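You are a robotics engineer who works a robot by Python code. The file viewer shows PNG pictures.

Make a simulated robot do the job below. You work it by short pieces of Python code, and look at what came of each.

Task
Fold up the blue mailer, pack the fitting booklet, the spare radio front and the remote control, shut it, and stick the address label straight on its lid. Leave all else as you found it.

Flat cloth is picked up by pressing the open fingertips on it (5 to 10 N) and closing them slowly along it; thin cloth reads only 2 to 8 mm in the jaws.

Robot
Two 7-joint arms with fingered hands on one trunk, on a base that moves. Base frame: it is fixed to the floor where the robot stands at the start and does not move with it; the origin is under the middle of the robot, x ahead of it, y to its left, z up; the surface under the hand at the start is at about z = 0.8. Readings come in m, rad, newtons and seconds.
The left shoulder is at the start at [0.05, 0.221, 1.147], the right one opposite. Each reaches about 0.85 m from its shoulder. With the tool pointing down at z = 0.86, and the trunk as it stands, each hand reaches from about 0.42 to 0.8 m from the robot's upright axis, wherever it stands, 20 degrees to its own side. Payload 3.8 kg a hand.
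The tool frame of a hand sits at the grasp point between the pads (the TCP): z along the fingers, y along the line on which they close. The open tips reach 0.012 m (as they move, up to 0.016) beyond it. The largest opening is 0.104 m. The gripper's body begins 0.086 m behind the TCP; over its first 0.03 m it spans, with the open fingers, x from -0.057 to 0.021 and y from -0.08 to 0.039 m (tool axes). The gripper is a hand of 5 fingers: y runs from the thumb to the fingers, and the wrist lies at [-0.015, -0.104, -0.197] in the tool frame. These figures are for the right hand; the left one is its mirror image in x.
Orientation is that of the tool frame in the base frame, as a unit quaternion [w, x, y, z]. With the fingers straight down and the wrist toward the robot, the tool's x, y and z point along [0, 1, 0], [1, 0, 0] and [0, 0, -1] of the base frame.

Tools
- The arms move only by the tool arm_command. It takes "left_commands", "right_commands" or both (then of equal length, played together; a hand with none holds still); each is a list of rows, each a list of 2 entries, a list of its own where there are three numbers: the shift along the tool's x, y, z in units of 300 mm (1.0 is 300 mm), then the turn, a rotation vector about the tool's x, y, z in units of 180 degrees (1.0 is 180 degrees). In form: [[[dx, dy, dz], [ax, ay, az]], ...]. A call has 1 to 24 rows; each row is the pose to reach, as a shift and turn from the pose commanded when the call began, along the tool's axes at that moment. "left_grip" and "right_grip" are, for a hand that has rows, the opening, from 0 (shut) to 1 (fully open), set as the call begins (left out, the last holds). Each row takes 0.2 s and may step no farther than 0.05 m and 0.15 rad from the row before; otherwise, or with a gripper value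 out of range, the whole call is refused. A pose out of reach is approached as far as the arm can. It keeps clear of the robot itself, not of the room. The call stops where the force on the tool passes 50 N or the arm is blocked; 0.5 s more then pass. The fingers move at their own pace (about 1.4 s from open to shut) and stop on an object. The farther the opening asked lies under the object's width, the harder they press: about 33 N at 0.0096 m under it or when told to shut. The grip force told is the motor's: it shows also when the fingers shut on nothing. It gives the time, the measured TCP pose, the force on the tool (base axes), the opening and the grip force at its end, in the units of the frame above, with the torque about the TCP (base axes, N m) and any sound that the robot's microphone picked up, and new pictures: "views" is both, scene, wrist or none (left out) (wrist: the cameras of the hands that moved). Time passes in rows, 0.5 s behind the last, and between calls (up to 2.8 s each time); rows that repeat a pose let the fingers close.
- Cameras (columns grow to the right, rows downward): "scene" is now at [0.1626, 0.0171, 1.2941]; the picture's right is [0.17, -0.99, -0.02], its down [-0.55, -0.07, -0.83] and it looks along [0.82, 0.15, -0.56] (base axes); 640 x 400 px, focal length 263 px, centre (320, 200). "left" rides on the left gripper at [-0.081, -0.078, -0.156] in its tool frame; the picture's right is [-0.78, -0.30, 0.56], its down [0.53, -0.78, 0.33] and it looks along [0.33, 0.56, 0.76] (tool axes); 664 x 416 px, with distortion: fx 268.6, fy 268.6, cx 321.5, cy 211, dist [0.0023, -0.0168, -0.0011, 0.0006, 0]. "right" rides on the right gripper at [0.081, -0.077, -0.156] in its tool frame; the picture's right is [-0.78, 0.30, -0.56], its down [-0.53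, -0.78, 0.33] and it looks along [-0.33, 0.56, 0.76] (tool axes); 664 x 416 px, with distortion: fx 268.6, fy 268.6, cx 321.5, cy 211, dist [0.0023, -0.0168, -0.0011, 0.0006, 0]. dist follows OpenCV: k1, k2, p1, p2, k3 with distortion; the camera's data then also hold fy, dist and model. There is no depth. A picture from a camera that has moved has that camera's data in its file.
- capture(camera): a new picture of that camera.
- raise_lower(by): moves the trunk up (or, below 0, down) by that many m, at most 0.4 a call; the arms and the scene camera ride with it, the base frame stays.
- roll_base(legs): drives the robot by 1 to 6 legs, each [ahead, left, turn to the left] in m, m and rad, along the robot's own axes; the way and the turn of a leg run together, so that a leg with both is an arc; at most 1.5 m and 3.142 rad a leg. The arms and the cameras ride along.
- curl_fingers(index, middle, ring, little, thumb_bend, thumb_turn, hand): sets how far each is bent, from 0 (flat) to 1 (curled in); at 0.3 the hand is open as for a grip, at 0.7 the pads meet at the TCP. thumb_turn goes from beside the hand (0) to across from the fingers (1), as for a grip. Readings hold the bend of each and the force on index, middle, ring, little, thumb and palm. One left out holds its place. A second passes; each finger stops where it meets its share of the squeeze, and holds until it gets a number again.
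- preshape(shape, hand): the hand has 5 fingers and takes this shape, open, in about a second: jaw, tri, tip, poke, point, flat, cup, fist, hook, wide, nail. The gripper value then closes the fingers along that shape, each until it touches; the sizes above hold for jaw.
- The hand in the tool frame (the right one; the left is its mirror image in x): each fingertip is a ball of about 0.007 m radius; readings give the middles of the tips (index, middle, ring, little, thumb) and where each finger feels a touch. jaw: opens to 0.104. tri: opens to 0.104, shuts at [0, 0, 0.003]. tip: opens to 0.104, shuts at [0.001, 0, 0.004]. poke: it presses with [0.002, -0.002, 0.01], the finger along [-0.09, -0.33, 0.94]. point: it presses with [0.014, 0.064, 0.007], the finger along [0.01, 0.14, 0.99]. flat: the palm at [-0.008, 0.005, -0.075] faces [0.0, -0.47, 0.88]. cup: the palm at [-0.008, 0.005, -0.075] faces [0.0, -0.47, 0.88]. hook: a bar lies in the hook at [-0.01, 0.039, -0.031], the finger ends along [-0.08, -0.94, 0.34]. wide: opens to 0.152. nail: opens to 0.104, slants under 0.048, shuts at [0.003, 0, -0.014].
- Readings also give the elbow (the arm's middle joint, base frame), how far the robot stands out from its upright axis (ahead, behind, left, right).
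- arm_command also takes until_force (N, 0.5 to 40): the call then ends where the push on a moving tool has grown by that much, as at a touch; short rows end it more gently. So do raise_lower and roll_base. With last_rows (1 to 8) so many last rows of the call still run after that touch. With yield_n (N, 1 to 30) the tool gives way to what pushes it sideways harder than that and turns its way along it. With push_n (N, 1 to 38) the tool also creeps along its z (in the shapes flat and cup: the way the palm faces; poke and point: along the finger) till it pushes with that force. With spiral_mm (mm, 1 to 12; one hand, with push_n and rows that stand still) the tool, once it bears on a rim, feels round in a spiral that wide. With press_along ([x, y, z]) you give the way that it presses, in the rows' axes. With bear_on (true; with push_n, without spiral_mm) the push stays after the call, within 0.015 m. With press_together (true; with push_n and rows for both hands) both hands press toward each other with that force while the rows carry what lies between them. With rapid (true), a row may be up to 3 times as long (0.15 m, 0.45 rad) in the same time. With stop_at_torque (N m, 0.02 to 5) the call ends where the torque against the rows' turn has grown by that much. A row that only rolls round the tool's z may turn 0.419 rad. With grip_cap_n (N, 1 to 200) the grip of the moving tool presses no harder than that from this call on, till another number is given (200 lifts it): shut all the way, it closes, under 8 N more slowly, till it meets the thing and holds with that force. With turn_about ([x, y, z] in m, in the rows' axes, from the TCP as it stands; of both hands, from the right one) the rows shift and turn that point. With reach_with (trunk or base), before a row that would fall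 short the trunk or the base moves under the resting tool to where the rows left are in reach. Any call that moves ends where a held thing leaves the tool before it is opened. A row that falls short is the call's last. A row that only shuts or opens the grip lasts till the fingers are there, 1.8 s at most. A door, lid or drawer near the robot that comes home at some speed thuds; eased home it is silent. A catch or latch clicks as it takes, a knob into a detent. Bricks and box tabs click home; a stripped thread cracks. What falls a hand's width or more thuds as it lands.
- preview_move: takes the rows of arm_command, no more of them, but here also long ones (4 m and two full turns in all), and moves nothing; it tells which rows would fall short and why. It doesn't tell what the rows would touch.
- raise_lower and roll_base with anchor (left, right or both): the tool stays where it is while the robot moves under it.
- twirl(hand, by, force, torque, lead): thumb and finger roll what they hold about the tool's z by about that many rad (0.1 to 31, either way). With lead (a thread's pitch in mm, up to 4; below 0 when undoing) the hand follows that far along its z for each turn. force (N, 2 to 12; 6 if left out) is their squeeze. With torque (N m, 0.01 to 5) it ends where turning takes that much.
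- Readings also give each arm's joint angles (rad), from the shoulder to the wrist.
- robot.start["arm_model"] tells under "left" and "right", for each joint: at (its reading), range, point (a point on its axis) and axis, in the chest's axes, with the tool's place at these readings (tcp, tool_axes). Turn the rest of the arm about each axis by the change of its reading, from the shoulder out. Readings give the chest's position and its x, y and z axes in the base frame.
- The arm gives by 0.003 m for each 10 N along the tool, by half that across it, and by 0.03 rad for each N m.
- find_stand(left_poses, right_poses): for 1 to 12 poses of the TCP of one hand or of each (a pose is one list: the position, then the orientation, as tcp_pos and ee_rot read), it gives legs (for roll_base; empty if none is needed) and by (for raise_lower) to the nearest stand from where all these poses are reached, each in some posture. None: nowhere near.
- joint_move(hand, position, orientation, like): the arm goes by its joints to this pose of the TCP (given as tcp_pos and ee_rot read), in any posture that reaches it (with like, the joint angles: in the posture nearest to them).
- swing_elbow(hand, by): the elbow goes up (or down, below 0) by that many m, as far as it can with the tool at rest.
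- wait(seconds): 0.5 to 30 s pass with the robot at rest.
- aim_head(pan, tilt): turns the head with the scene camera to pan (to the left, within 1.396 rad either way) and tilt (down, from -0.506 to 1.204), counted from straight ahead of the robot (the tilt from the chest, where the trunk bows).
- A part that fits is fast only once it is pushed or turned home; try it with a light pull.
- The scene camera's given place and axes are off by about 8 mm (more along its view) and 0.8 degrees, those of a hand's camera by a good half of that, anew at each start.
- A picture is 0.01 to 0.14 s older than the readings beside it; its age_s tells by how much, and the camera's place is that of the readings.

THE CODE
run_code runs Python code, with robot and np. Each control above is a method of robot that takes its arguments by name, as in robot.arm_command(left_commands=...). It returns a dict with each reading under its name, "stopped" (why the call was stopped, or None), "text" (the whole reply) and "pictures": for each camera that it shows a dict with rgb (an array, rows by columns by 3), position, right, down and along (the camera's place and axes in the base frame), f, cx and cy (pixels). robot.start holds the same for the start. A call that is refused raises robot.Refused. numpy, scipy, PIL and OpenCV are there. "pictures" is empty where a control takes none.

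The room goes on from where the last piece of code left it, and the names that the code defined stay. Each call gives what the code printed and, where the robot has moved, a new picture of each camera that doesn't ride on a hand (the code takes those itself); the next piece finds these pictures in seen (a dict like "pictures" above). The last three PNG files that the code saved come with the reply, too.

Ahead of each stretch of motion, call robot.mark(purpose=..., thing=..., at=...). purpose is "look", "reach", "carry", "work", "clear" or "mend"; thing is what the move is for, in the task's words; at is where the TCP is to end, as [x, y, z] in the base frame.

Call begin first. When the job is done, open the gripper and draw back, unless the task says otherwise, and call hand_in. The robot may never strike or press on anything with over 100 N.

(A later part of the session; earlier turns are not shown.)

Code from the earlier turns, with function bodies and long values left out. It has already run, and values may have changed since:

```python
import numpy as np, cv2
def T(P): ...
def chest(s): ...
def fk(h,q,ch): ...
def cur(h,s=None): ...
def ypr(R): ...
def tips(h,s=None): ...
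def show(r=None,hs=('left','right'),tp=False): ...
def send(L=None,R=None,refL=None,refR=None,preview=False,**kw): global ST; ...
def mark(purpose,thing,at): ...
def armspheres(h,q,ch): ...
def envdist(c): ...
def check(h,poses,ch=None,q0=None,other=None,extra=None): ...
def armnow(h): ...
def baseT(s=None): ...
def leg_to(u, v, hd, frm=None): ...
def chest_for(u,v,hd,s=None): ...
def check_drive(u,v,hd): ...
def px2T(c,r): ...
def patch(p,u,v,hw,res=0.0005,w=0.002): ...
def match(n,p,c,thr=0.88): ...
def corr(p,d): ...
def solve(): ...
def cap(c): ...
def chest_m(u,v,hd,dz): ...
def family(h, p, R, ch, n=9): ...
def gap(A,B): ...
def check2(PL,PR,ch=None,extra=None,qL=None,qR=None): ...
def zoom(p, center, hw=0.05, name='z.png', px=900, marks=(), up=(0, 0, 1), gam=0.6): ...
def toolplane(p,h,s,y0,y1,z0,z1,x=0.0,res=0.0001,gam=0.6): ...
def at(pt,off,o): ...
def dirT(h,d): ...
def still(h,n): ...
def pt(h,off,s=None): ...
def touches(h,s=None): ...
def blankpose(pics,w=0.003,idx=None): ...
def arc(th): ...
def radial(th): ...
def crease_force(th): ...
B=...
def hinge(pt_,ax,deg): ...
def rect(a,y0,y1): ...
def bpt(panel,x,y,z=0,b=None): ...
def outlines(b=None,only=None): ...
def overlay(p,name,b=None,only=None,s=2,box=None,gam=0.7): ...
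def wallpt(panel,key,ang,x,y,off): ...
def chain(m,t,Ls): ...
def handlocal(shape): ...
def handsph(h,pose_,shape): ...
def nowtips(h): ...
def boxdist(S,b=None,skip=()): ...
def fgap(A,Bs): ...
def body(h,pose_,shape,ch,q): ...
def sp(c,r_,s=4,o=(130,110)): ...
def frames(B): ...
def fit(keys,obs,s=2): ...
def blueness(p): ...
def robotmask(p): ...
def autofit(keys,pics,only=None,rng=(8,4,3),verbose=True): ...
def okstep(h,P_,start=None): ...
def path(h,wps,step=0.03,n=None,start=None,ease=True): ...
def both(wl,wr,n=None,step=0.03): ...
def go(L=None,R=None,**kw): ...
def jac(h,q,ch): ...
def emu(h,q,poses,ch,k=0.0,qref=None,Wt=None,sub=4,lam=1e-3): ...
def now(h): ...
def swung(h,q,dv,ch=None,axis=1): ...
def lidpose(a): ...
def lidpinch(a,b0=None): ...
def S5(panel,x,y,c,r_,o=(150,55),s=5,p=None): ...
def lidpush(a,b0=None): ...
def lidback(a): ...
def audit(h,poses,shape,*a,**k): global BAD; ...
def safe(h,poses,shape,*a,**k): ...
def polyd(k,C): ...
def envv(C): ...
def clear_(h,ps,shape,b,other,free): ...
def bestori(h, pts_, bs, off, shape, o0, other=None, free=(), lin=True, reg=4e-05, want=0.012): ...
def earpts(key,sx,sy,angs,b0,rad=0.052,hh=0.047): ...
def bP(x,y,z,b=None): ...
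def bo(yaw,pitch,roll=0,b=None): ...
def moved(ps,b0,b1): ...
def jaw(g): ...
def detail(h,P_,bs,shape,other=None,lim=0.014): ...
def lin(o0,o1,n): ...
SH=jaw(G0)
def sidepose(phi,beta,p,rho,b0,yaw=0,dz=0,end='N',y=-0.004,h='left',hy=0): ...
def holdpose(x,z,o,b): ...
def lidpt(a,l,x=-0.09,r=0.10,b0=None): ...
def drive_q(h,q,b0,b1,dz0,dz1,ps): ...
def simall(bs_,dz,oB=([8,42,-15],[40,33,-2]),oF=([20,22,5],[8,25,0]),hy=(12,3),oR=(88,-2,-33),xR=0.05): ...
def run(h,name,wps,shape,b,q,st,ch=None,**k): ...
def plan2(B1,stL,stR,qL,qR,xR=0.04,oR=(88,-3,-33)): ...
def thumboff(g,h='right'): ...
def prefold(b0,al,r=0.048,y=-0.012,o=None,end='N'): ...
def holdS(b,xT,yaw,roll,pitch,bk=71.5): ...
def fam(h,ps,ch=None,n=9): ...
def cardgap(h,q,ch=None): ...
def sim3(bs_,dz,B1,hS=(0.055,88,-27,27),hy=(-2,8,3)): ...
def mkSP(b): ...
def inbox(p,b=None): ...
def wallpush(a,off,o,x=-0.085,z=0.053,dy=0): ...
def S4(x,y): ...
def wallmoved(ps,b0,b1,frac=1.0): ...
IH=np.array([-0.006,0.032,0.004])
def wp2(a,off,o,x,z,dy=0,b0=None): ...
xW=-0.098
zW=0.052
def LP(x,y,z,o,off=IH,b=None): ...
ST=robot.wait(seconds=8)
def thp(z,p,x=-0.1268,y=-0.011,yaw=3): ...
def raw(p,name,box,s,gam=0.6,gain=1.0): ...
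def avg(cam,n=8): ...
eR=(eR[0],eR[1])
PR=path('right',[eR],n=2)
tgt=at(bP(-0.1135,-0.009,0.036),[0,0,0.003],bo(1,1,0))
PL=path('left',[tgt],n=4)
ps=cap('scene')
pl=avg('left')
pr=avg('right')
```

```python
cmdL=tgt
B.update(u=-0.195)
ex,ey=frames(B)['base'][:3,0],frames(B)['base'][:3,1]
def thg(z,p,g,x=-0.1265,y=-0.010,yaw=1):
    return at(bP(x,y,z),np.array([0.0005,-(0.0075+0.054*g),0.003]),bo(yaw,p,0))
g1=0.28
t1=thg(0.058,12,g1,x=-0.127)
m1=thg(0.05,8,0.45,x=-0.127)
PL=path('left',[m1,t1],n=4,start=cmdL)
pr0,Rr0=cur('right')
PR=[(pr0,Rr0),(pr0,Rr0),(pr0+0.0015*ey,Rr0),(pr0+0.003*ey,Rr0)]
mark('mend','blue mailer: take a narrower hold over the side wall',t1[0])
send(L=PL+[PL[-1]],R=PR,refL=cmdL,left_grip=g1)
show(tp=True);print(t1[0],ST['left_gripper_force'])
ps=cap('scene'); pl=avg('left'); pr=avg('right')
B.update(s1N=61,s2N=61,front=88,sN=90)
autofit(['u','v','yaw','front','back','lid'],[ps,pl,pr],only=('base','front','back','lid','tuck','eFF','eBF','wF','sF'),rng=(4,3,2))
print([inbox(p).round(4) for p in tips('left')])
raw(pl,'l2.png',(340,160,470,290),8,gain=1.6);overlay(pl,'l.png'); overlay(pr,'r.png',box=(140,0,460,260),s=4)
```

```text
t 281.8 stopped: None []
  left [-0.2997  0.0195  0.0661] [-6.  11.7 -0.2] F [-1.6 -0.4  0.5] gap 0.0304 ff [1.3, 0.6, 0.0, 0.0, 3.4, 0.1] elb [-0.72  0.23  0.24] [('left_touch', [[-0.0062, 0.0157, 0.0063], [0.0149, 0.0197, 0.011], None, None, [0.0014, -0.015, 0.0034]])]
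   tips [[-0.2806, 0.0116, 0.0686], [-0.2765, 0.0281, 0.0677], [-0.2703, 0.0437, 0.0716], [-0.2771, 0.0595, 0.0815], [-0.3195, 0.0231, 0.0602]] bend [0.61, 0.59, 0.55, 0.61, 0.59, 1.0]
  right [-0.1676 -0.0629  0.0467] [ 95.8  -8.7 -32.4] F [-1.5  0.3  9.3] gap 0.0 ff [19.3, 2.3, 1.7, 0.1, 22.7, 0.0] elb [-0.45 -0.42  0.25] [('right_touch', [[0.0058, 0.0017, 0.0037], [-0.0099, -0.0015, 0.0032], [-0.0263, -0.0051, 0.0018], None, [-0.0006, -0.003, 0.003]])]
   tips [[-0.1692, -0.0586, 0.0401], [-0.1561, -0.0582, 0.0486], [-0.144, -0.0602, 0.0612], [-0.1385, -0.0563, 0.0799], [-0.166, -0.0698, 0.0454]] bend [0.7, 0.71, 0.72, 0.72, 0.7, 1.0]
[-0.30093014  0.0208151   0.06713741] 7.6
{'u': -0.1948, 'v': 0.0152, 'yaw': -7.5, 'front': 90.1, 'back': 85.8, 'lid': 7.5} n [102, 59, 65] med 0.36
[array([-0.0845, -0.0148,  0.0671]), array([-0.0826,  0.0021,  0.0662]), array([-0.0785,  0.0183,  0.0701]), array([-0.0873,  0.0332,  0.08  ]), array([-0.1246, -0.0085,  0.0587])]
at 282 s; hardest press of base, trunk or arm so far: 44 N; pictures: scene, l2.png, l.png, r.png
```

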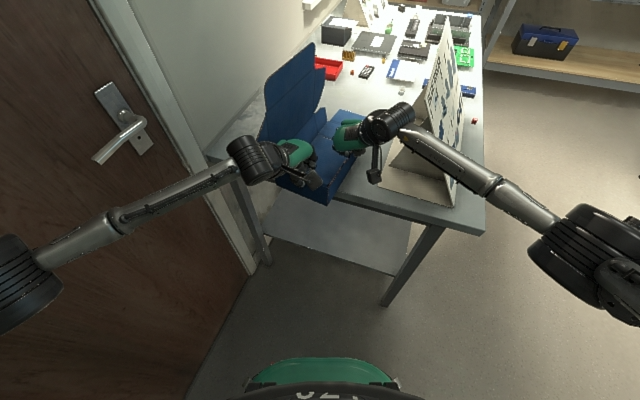

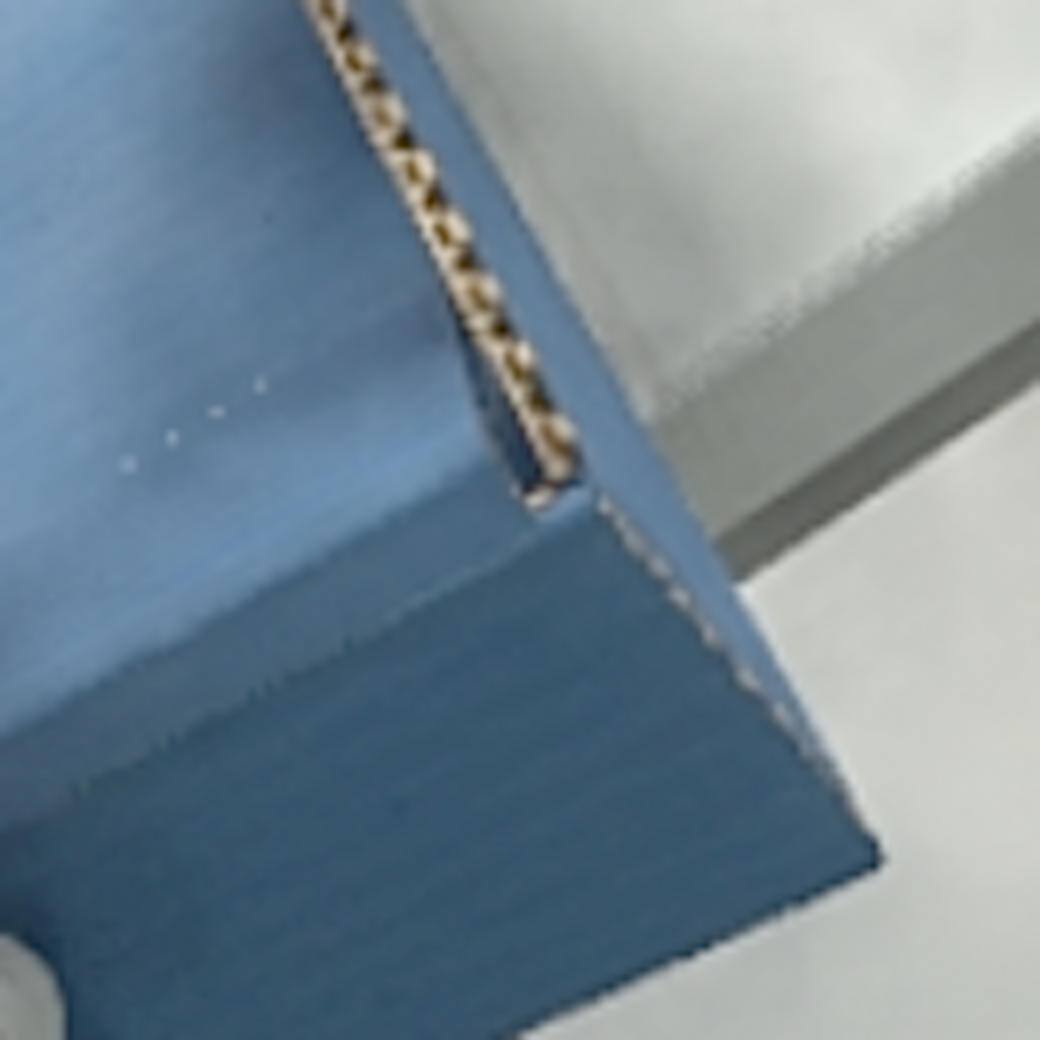

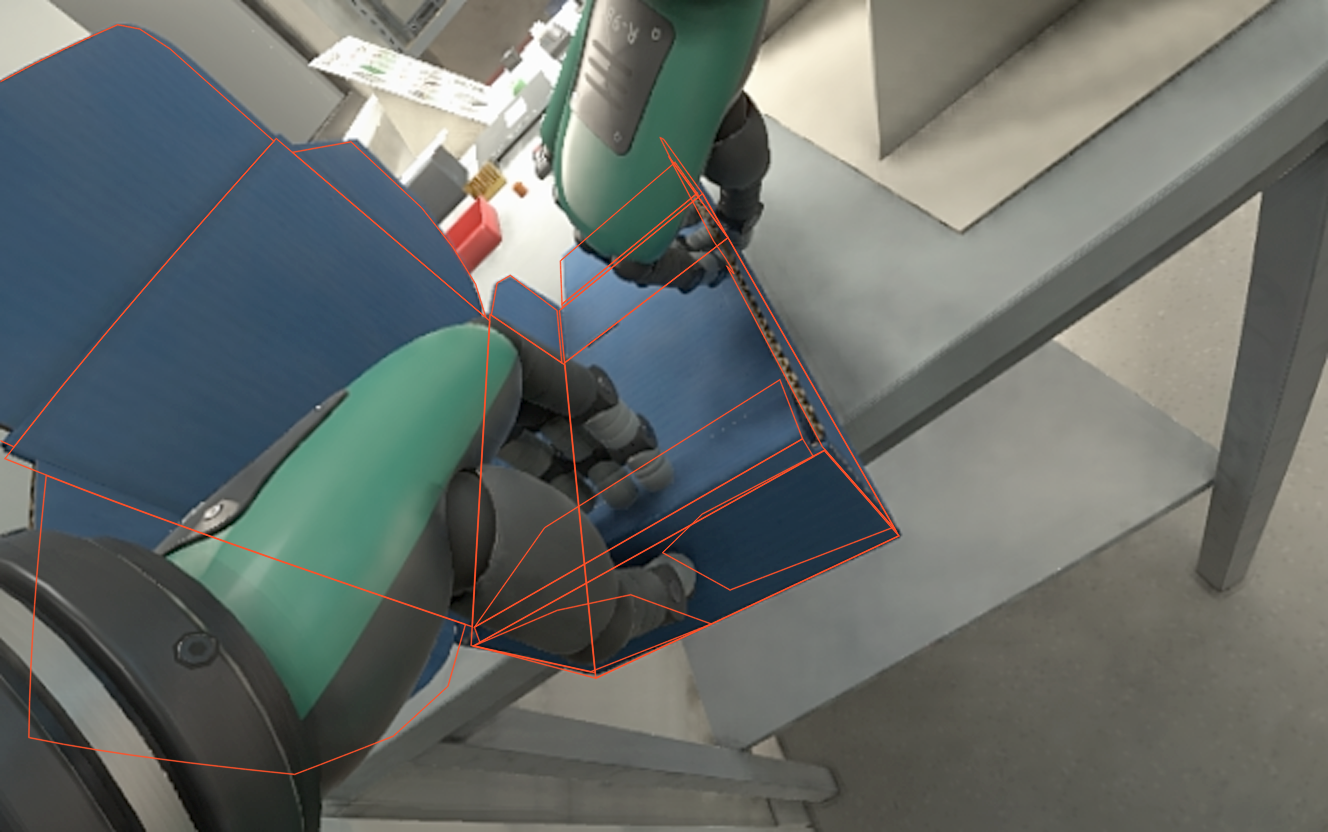

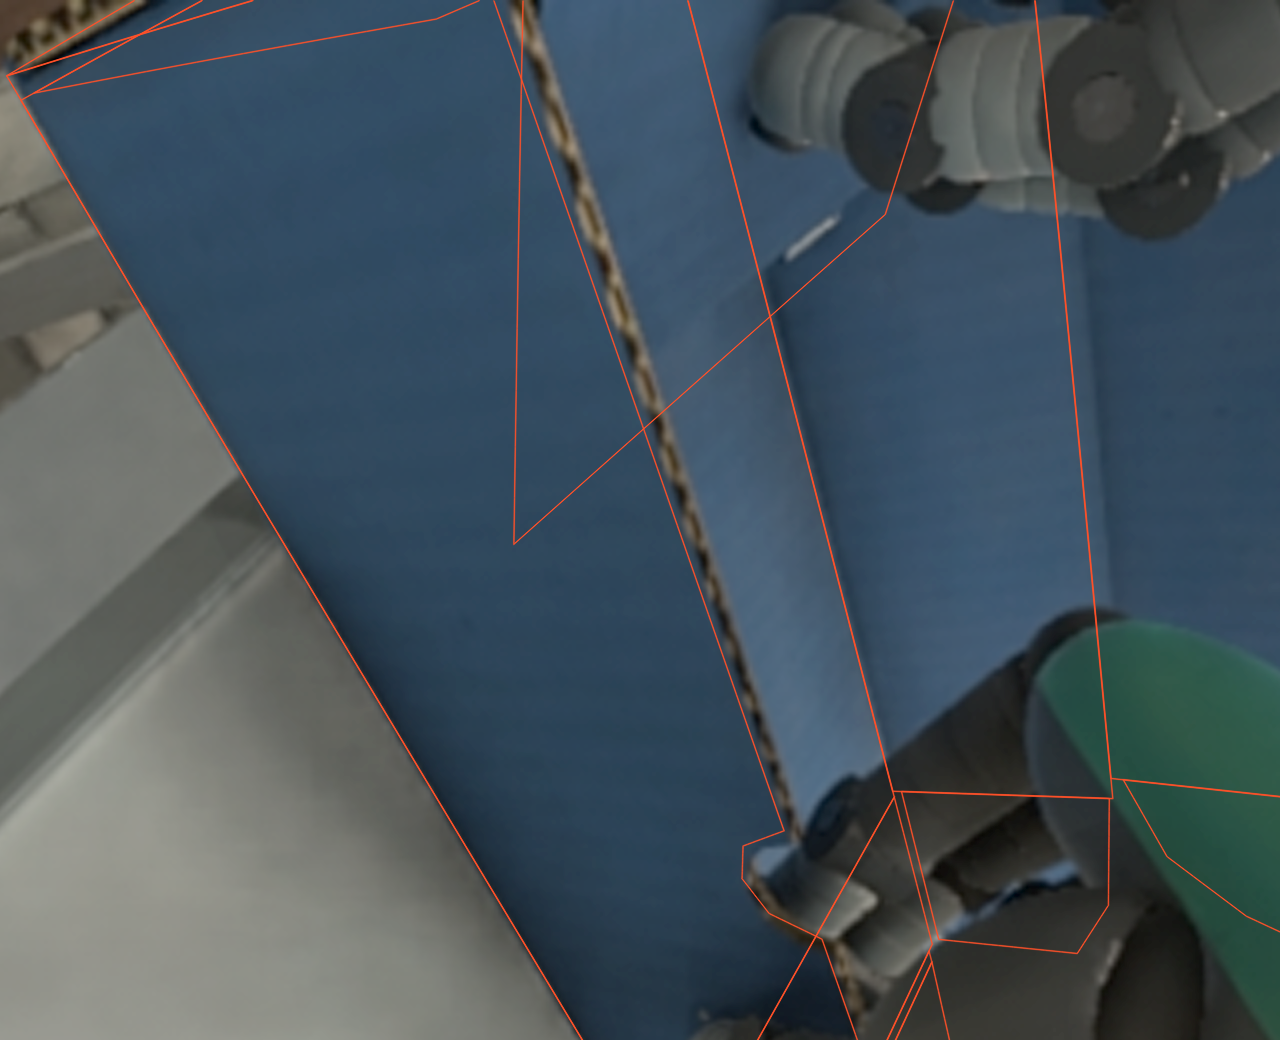

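```python
pl0,Rl0=cur('left')
off=np.array([0.0005,-0.0225,0.003]);th0=inbox(pl0+Rl0@off);print(th0)
def thq(z,p,dx=0): return at(bP(th0[0]+dx,th0[1],z),off,bo(1.5,p,0))
PL=path('left',[thq(0.047,4),thq(0.028,-1)],n=7)
safe('left',PL,jaw(0.28),bs=B,skip=('sN','s1N','s2N'),other=now('right'))
pr0,Rr0=cur('right')
PR=[(pr0-0.001*ey,Rr0)]
mark('work','blue mailer: roll the inner side wall down',PL[-1][0])
go(L=PL,R=PR,until_force=15)
show(tp=True);print(ST['left_gripper_force'])
ps=cap('scene'); pl=avg('left'); pr=avg('right')
print([inbox(p).round(4) for p in tips('left')])
B.update(s1N=79,s2N=79)
raw(pl,'l2.png',(340,150,470,280),8,gain=1.6);overlay(pl,'l.png'); overlay(pr,'r.png',box=(140,0,460,260),s=4)
```

```text
[-0.12599295 -0.00950301  0.05709535]
left err 0.000 {'eFN': (0.008, 'thumbtip', 0), 'eBN': (0.008, 'thumbtip', 5), 'other': (0.029, 'f0', 'mcp', 3)} min|j6| 0.92 limit j4 0.75 q [ 0.94  0.53 -1.17  1.58  0.65 -1.02  0.57]
t 284.2 stopped: stopped in row 6 (left hand): the force on the tool changed by as much as was asked; the commanded pose now lies on the row's line, as far along as the tool got []
  left [-0.2977  0.019   0.0548] [-6.4  3.3  0.4] F [ 0.2 -0.5  0.9] gap 0.0302 ff [1.0, 2.4, 0.0, 0.1, 2.7, 0.0] elb [-0.69  0.21  0.25] [('left_touch', [[-0.0058, 0.017, 0.0081], [0.0153, 0.0207, 0.0122], None, None, [0.0002, -0.0187, 0.0045]])]
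   tips [[-0.2771, 0.0114, 0.0519], [-0.2729, 0.0277, 0.0527], [-0.2705, 0.043, 0.0567], [-0.2763, 0.0606, 0.0681], [-0.3225, 0.0229, 0.0497]] bend [0.59, 0.57, 0.57, 0.64, 0.58, 1.0]
  right [-0.1674 -0.0631  0.0487] [ 95.8  -8.5 -32.5] F [-0.9  1.1  1.1] gap 0.0 ff [18.2, 2.0, 2.5, 0.0, 21.5, 0.0] elb [-0.45 -0.41  0.24] [('right_touch', [[0.0058, 0.0017, 0.0045], [-0.0102, -0.0019, 0.0043], [-0.0261, -0.0049, 0.001], None, [-0.0012, -0.0026, 0.0015]])]
   tips [[-0.1707, -0.0592, 0.0417], [-0.1551, -0.0584, 0.0512], [-0.1443, -0.0609, 0.0628], [-0.1383, -0.0566, 0.0819], [-0.1653, -0.0712, 0.0471]] bend [0.7, 0.71, 0.71, 0.72, 0.7, 1.0]
1.3
[array([-0.0811, -0.0146,  0.0504]), array([-0.079 ,  0.0022,  0.0512]), array([-0.0786,  0.0177,  0.0552]), array([-0.0867,  0.0343,  0.0666]), array([-0.1276, -0.009 ,  0.0482])]
at 284 s; hardest press of base, trunk or arm so far: 44 N; pictures: scene, l2.png, l.png, r.png
```

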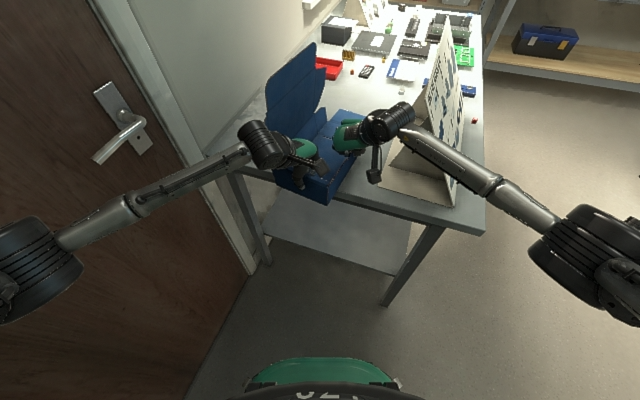

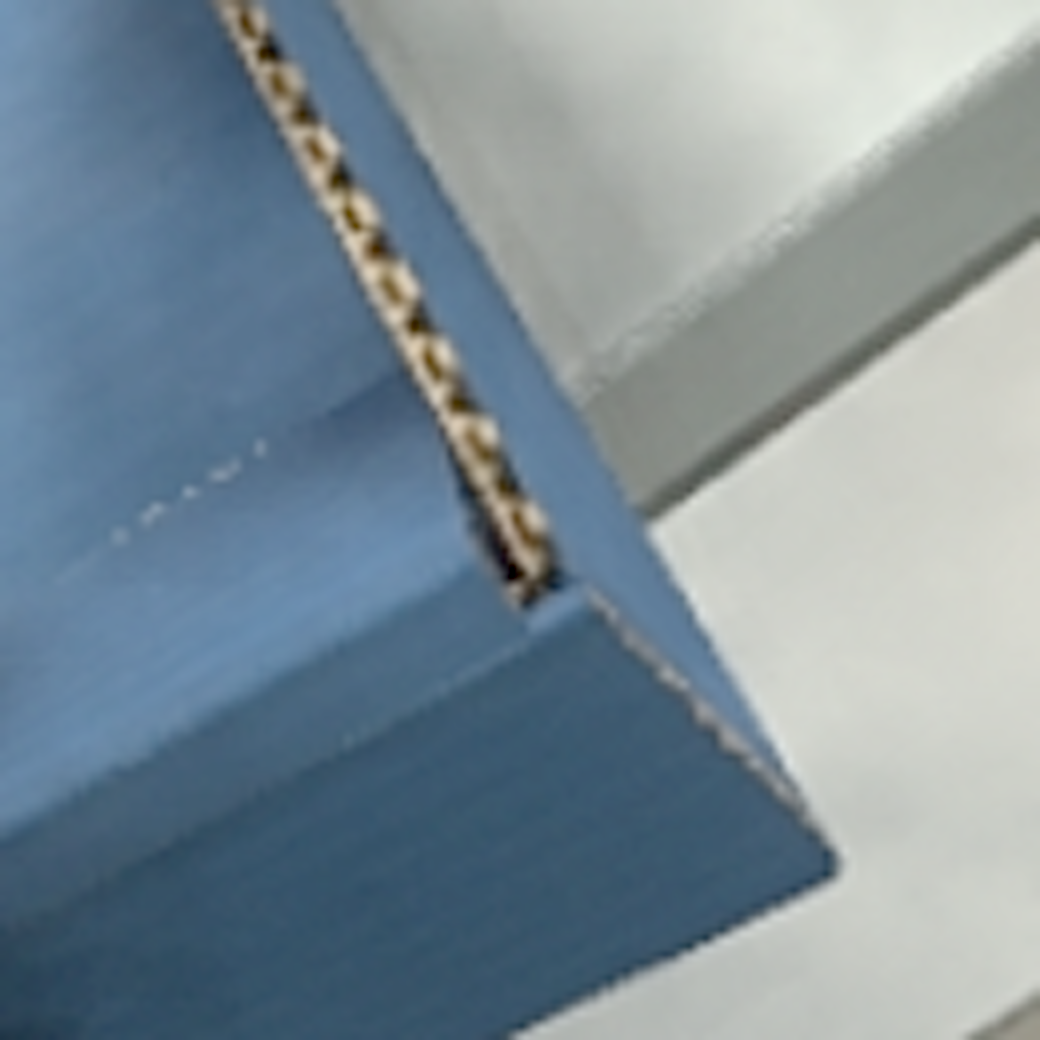

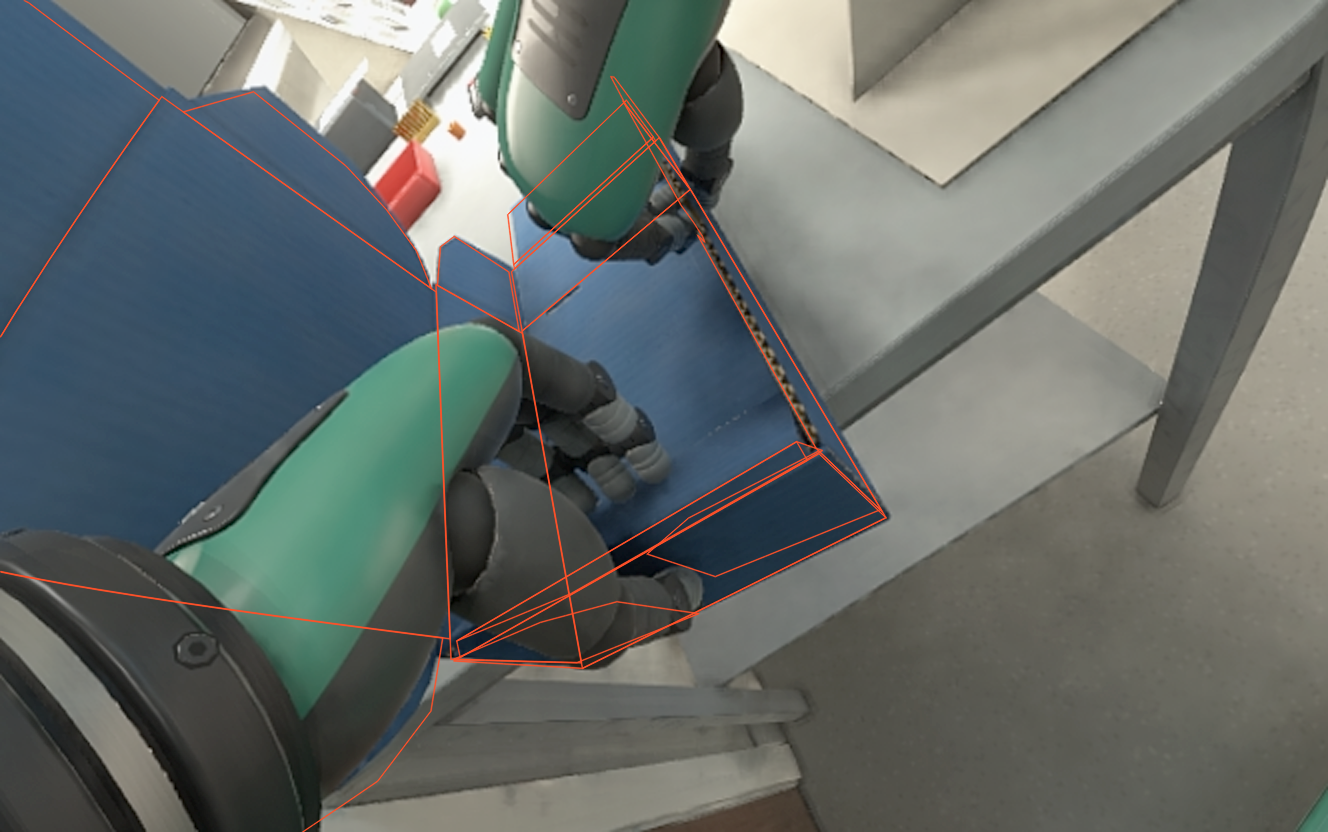

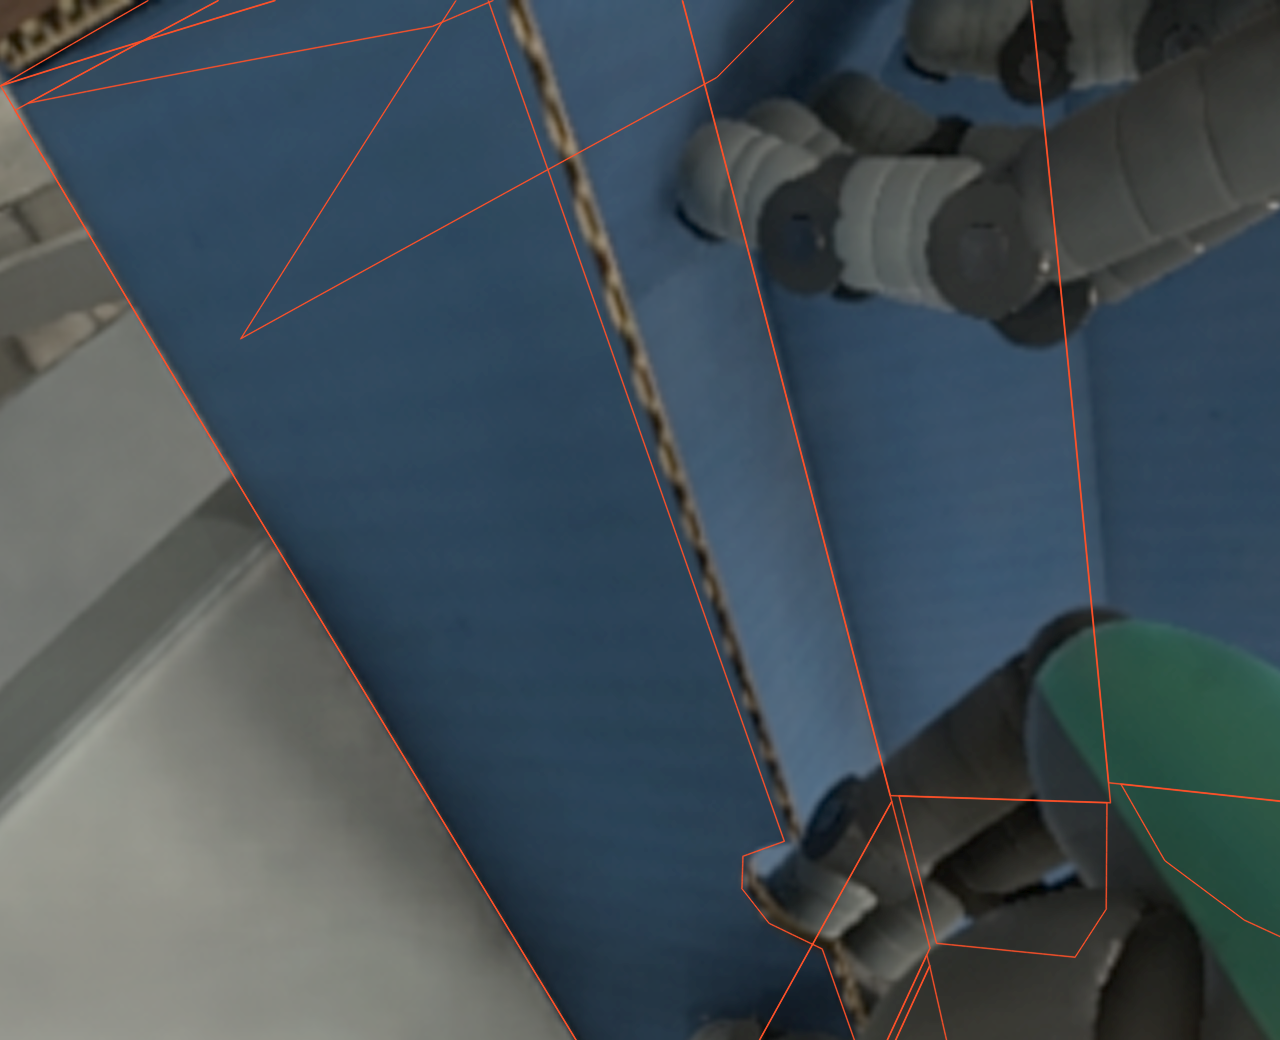

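```python
B.update(sN=88,s1N=45,s2N=93,back=83,lid=10,front=91,wN=12)
Bs=dict(B,sN=78,s1N=35,s2N=80,eBN=88)
def wp2(a,off,o,x,z,dy=0,b0=None):
    b=dict(b0 or Bs,back=a);return at(bpt('back',x,0.075+z,-0.009,b)+np.array(frames(b)['base'][:3,1])*dy,off,bo(*o)),b
oW=(6,43,-23)
wl=[LP(-0.085,-0.013,0.085,(2,15,0)),LP(-0.115,-0.005,0.108,(5,33,-2)),LP(-0.157,0.02,0.098,(7,44,-7)),LP(-0.168,0.068,0.066,(6,43,-16)),LP(-0.147,0.104,0.052,oW),wp2(82,IH,oW,xW,zW,dy=0.007)[0]]
PA=path('left',wl,step=0.025);print(len(PA))
detail('left',PA,[B]*2+[Bs]*(len(PA)-2),SH)
S,q=safe('left',PA,SH,bs=Bs,skip=('back','lid','s2N','sN','s1N','eBN','wN'),other=now('right'))
Q=np.array(emu('left',np.array(ST['left_joint angles']),PA,chest(ST)));print('j6',Q[:,5].round(2),'maxstep',abs(np.diff(Q,axis=0)).max(0).round(2),max(T(fk('left',q_,chest(ST))[2][3])[1] for q_ in Q).round(2))
```

```text
16
0 {'sN': (0.01, 'thumbtip'), 's2N': (0.012, 'f1tip')}
1 {}
2 {'sN': (0.007, 'thumbtip'), 's1N': (0.007, 'thumbtip'), 's2N': (0.01, 'thumbtip')}
3 {'sN': (0.012, 'thumbtip'), 's1N': (0.012, 'thumbtip')}
4 {}
5 {'wN': (0.011, 'mcp')}
6 {'wN': (0.009, 'mcp')}
7 {'wN': (0.004, 'f3')}
8 {'wN': (0.002, 'f3')}
9 {'wN': (0.004, 'f2')}
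10 {'wN': (0.011, 'f1')}
11 {}
12 {}
13 {}
14 {}
15 {'back': (0.008, 'f0tip'), 'lid': (0.011, 'f0tip'), 'wN': (0.013, 'f0')}
left err 0.000 {'other': (0.026, 'f0', 'mcp', 0)} min|j6| 0.00 limit j4 0.44 q [ 0.23  0.61 -0.54  1.57 -0.73 -0.    1.75]
j6 [-0.99 -0.94 -0.89 -0.84 -0.78 -0.73 -0.67 -0.58 -0.48 -0.36 -0.23 -0.11
 -0.    0.03  0.02 -0.  ] maxstep [0.18 0.05 0.13 0.12 0.22 0.13 0.16] 0.24
at 284 s; hardest press of base, trunk or arm so far: 44 N; pictures: none, as the robot has not moved
```

```python
wl=[LP(-0.085,-0.013,0.085,(2,15,0)),LP(-0.12,-0.008,0.108,(5,33,-2)),LP(-0.168,0.015,0.094,(7,44,-7)),LP(-0.174,0.066,0.062,(6,43,-16)),LP(-0.147,0.104,0.052,oW),wp2(82,IH,oW,xW,zW,dy=0.007)[0]]
PA=path('left',wl,step=0.027);print(len(PA))
detail('left',PA,[B]*2+[Bs]*(len(PA)-2),SH,lim=0.01)
pr0,Rr0=cur('right')
PR=path('right',[(pr0+[0,0,-0.007]-0.001*ey,Rr0)],n=3)
mark('mend','blue mailer: set the back wall upright',PA[-1][0])
go(L=PA,R=PR,left_grip=0.48,grip_cap_n=40)
show(tp=True)
ps=cap('scene'); pl=avg('left'); pr=avg('right')
B.update(sN=80,s1N=35,s2N=75)
autofit(['u','v','yaw','front','back','lid'],[ps,pl,pr],only=('base','front','back','lid','tuck','eFF','eBF','wF','sF'),rng=(4,3,2))
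print([inbox(p).round(4) for p in tips('left')])
overlay(ps,'s.png',box=(220,100,400,220),s=6); overlay(pl,'l.png'); raw(pl,'l2.png',(290,150,420,300),7,gain=2)
```

```text
15
0 {}
1 {}
2 {'sN': (0.009, 'thumbtip'), 's1N': (0.009, 'thumbtip')}
3 {}
4 {}
5 {}
6 {}
7 {}
8 {}
9 {}
10 {}
11 {}
12 {}
13 {}
14 {'back': (0.008, 'f0tip')}
t 287.8 stopped: None []
  left [-0.305   0.1235  0.0326] [ -1.2  42.9 -23.1] F [0.4 0.3 0.4] gap 0.0486 ff [0.1, 0.0, 0.0, 0.0, 0.0, 0.0] elb [-0.83  0.19  0.17] []
   tips [[-0.2795, 0.1244, 0.0514], [-0.2785, 0.1401, 0.046], [-0.2795, 0.1565, 0.0425], [-0.2866, 0.1754, 0.045], [-0.3279, 0.1144, 0.0101]] bend [0.51, 0.51, 0.51, 0.51, 0.52, 1.0]
  right [-0.1672 -0.0627  0.0483] [ 95.5  -8.1 -32.8] F [-1.5  2.  11.6] gap 0.0 ff [23.7, 4.9, 2.6, 0.0, 30.1, 0.0] elb [-0.45 -0.41  0.25] [('right_touch', [[0.0071, 0.0011, 0.0042], [-0.01, -0.0021, 0.0044], [-0.0264, -0.005, 0.0004], None, [-0.0014, -0.0024, 0.0029]])]
   tips [[-0.1704, -0.0588, 0.0413], [-0.1559, -0.0597, 0.0505], [-0.1441, -0.0606, 0.0625], [-0.1382, -0.0565, 0.0817], [-0.1651, -0.0708, 0.0467]] bend [0.7, 0.71, 0.72, 0.72, 0.7, 1.0]
{'u': -0.1952, 'v': 0.0143, 'yaw': -7.6, 'front': 91.5, 'back': 83.9, 'lid': 10.1} n [119, 52, 71] med 0.37
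[array([-0.098 ,  0.0981,  0.0499]), array([-0.0991,  0.1138,  0.0445]), array([-0.1022,  0.1299,  0.041 ]), array([-0.1117,  0.1477,  0.0435]), array([-0.1447,  0.0818,  0.0086])]
at 288 s; hardest press of base, trunk or arm so far: 44 N; pictures: scene, s.png, l.png, l2.png
```

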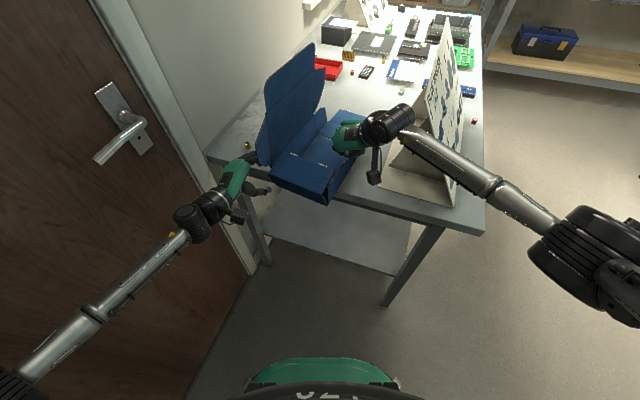

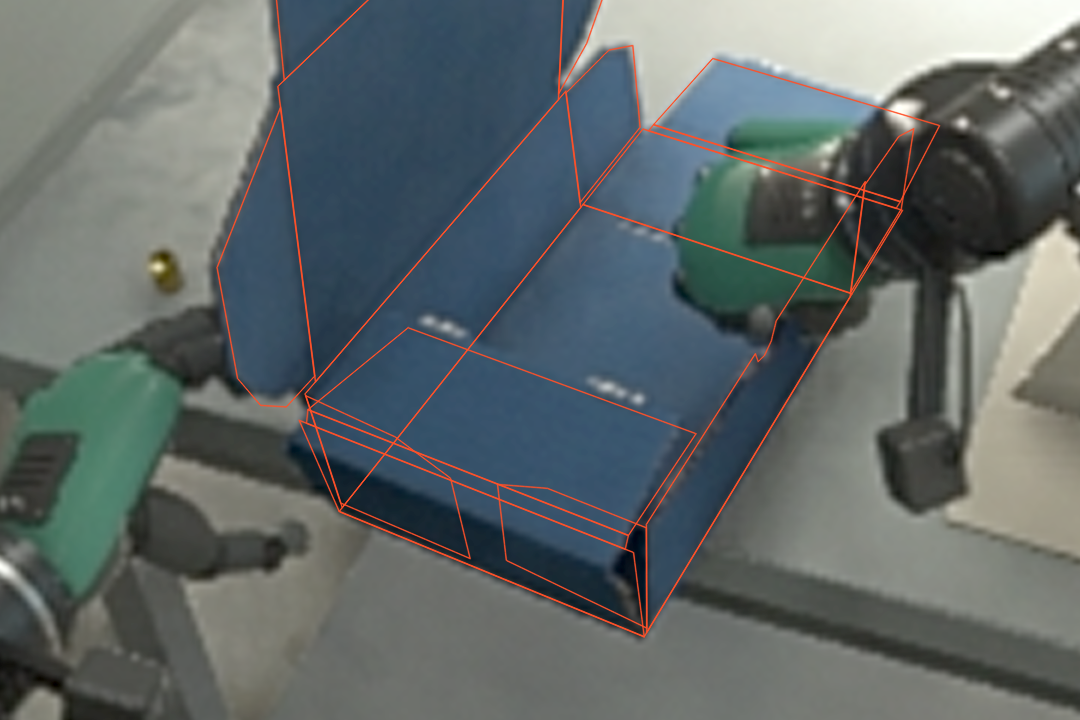

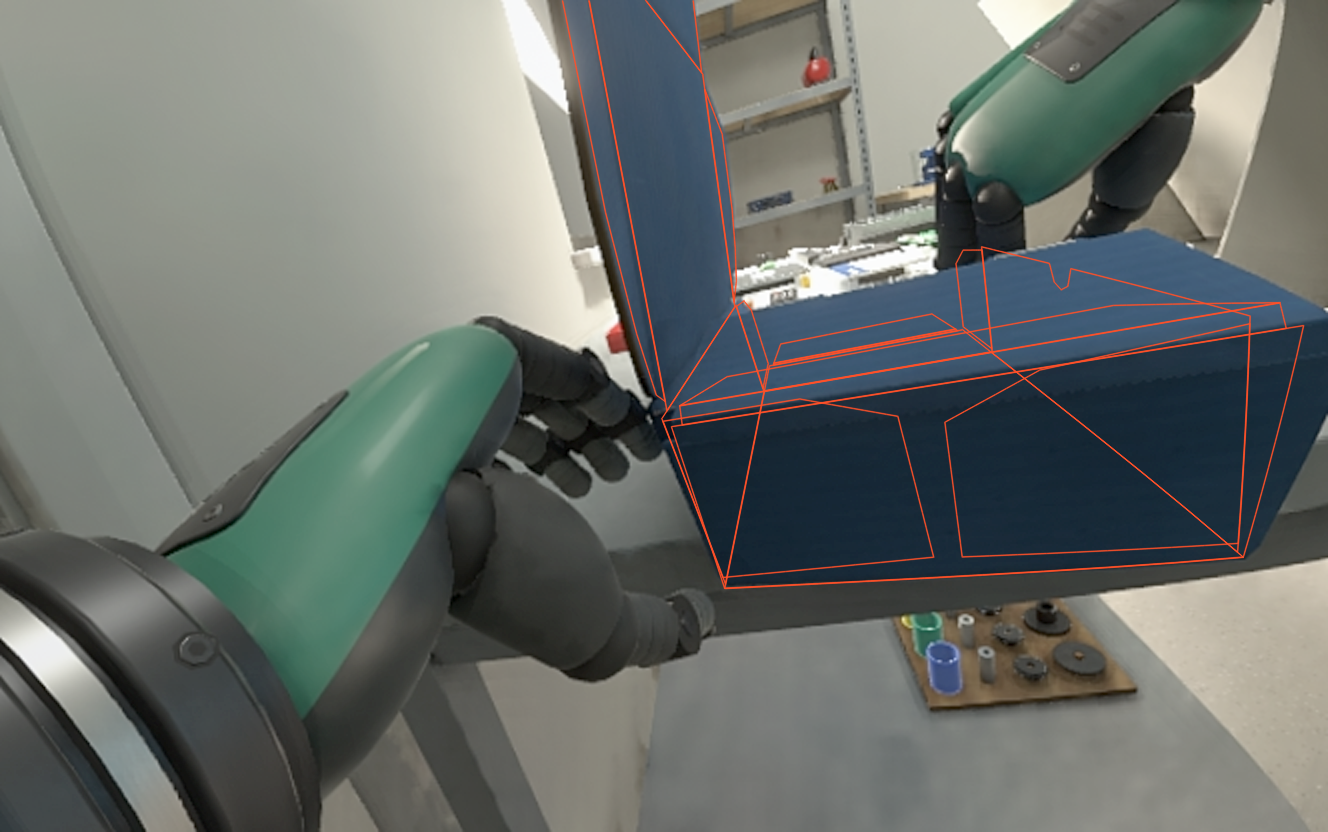

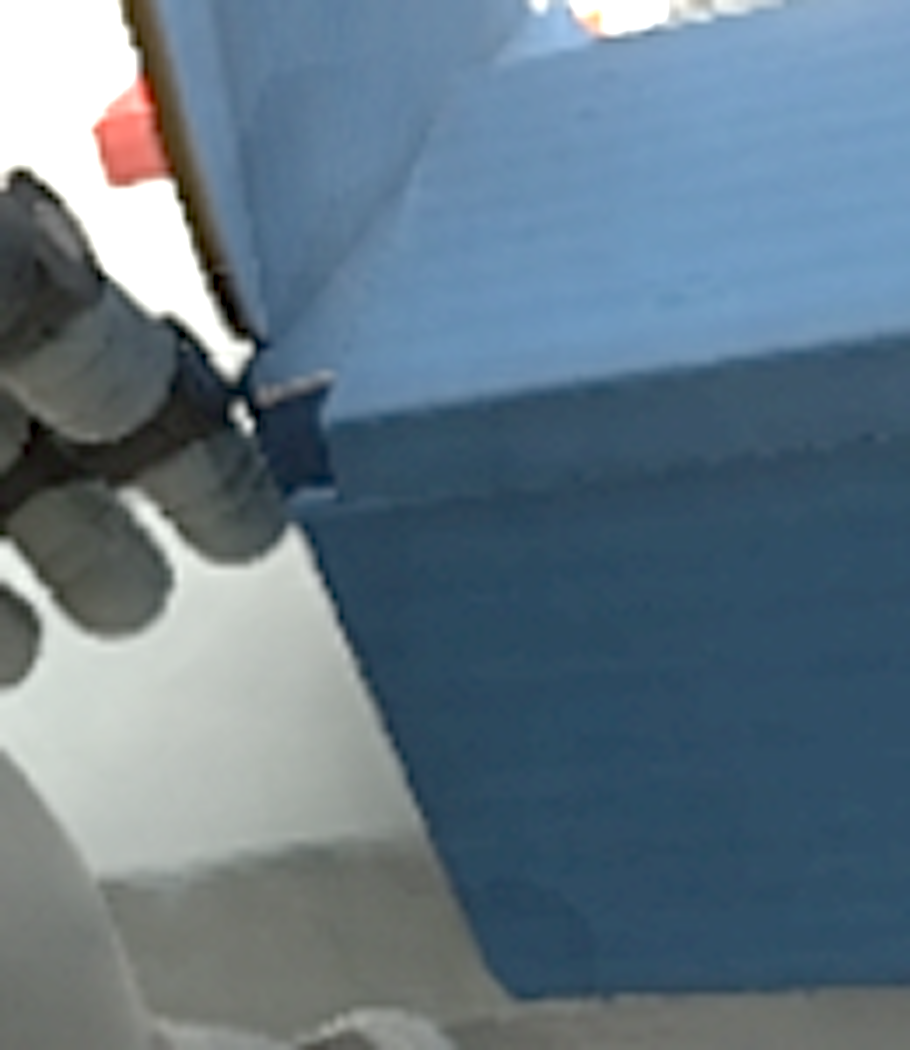

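```python
Bs=dict(B)
PB=path('left',[wp2(a,IH,oW,xW,zW)[0] for a in (84,92,101)],n=5)
mark('mend','blue mailer: set the back wall upright',PB[-1][0])
go(L=PB,until_force=6)
show(tp=True)
ps=cap('scene'); pl=avg('left'); pr=avg('right')
B.update(back=93,lid=10,sN=68,s1N=35,s2N=72)
autofit(['u','v','yaw','front','back','lid'],[ps,pl,pr],only=('base','front','back','lid','tuck','eFF','eBF','wF','sF'),rng=(6,3,2))
print([inbox(p).round(4) for p in tips('left')])
overlay(ps,'s.png',box=(220,20,400,220),s=5); overlay(pl,'l.png'); raw(pl,'l2.png',(270,150,400,320),6,gain=2)
```

```text
t 289.3 stopped: None []
  left [-0.3098  0.1013  0.0338] [ -1.5  43.1 -23.2] F [-1.5  3.7 -0.6] gap 0.0489 ff [3.8, 0.0, 0.0, 0.0, 0.1, 0.0] elb [-0.84  0.18  0.17] [('left_touch', [[-0.01, 0.0293, 0.0046], None, None, None, None])]
   tips [[-0.284, 0.1026, 0.0524], [-0.2833, 0.1178, 0.0473], [-0.2842, 0.1341, 0.0437], [-0.2912, 0.1531, 0.0462], [-0.3327, 0.0922, 0.0112]] bend [0.51, 0.51, 0.51, 0.51, 0.52, 1.0]
  right [-0.1671 -0.063   0.0481] [ 95.7  -8.4 -33. ] F [-0.8 -0.5 12.9] gap 0.0 ff [22.4, 4.7, 3.9, 0.0, 32.3, 0.1] elb [-0.45 -0.41  0.25] [('right_touch', [[0.0064, 0.0012, 0.003], [-0.0101, -0.0012, 0.0043], [-0.0264, -0.0049, -0.0012], None, [-0.0008, -0.0041, 0.003]])]
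   tips [[-0.1699, -0.0592, 0.0408], [-0.1558, -0.06, 0.0503], [-0.144, -0.0605, 0.0634], [-0.1383, -0.0566, 0.0816], [-0.165, -0.0711, 0.0465]] bend [0.7, 0.71, 0.72, 0.72, 0.7, 1.0]
{'u': -0.1959, 'v': 0.0115, 'yaw': -6.1, 'front': 92.8, 'back': 97.5, 'lid': 3.0} n [111, 50, 77] med 0.45
[array([-0.0974,  0.0812,  0.0509]), array([-0.0983,  0.0963,  0.0458]), array([-0.1009,  0.1125,  0.0422]), array([-0.1099,  0.1306,  0.0447]), array([-0.1446,  0.0657,  0.0097])]
at 289 s; hardest press of base, trunk or arm so far: 44 N; pictures: scene, s.png, l.png, l2.png
```

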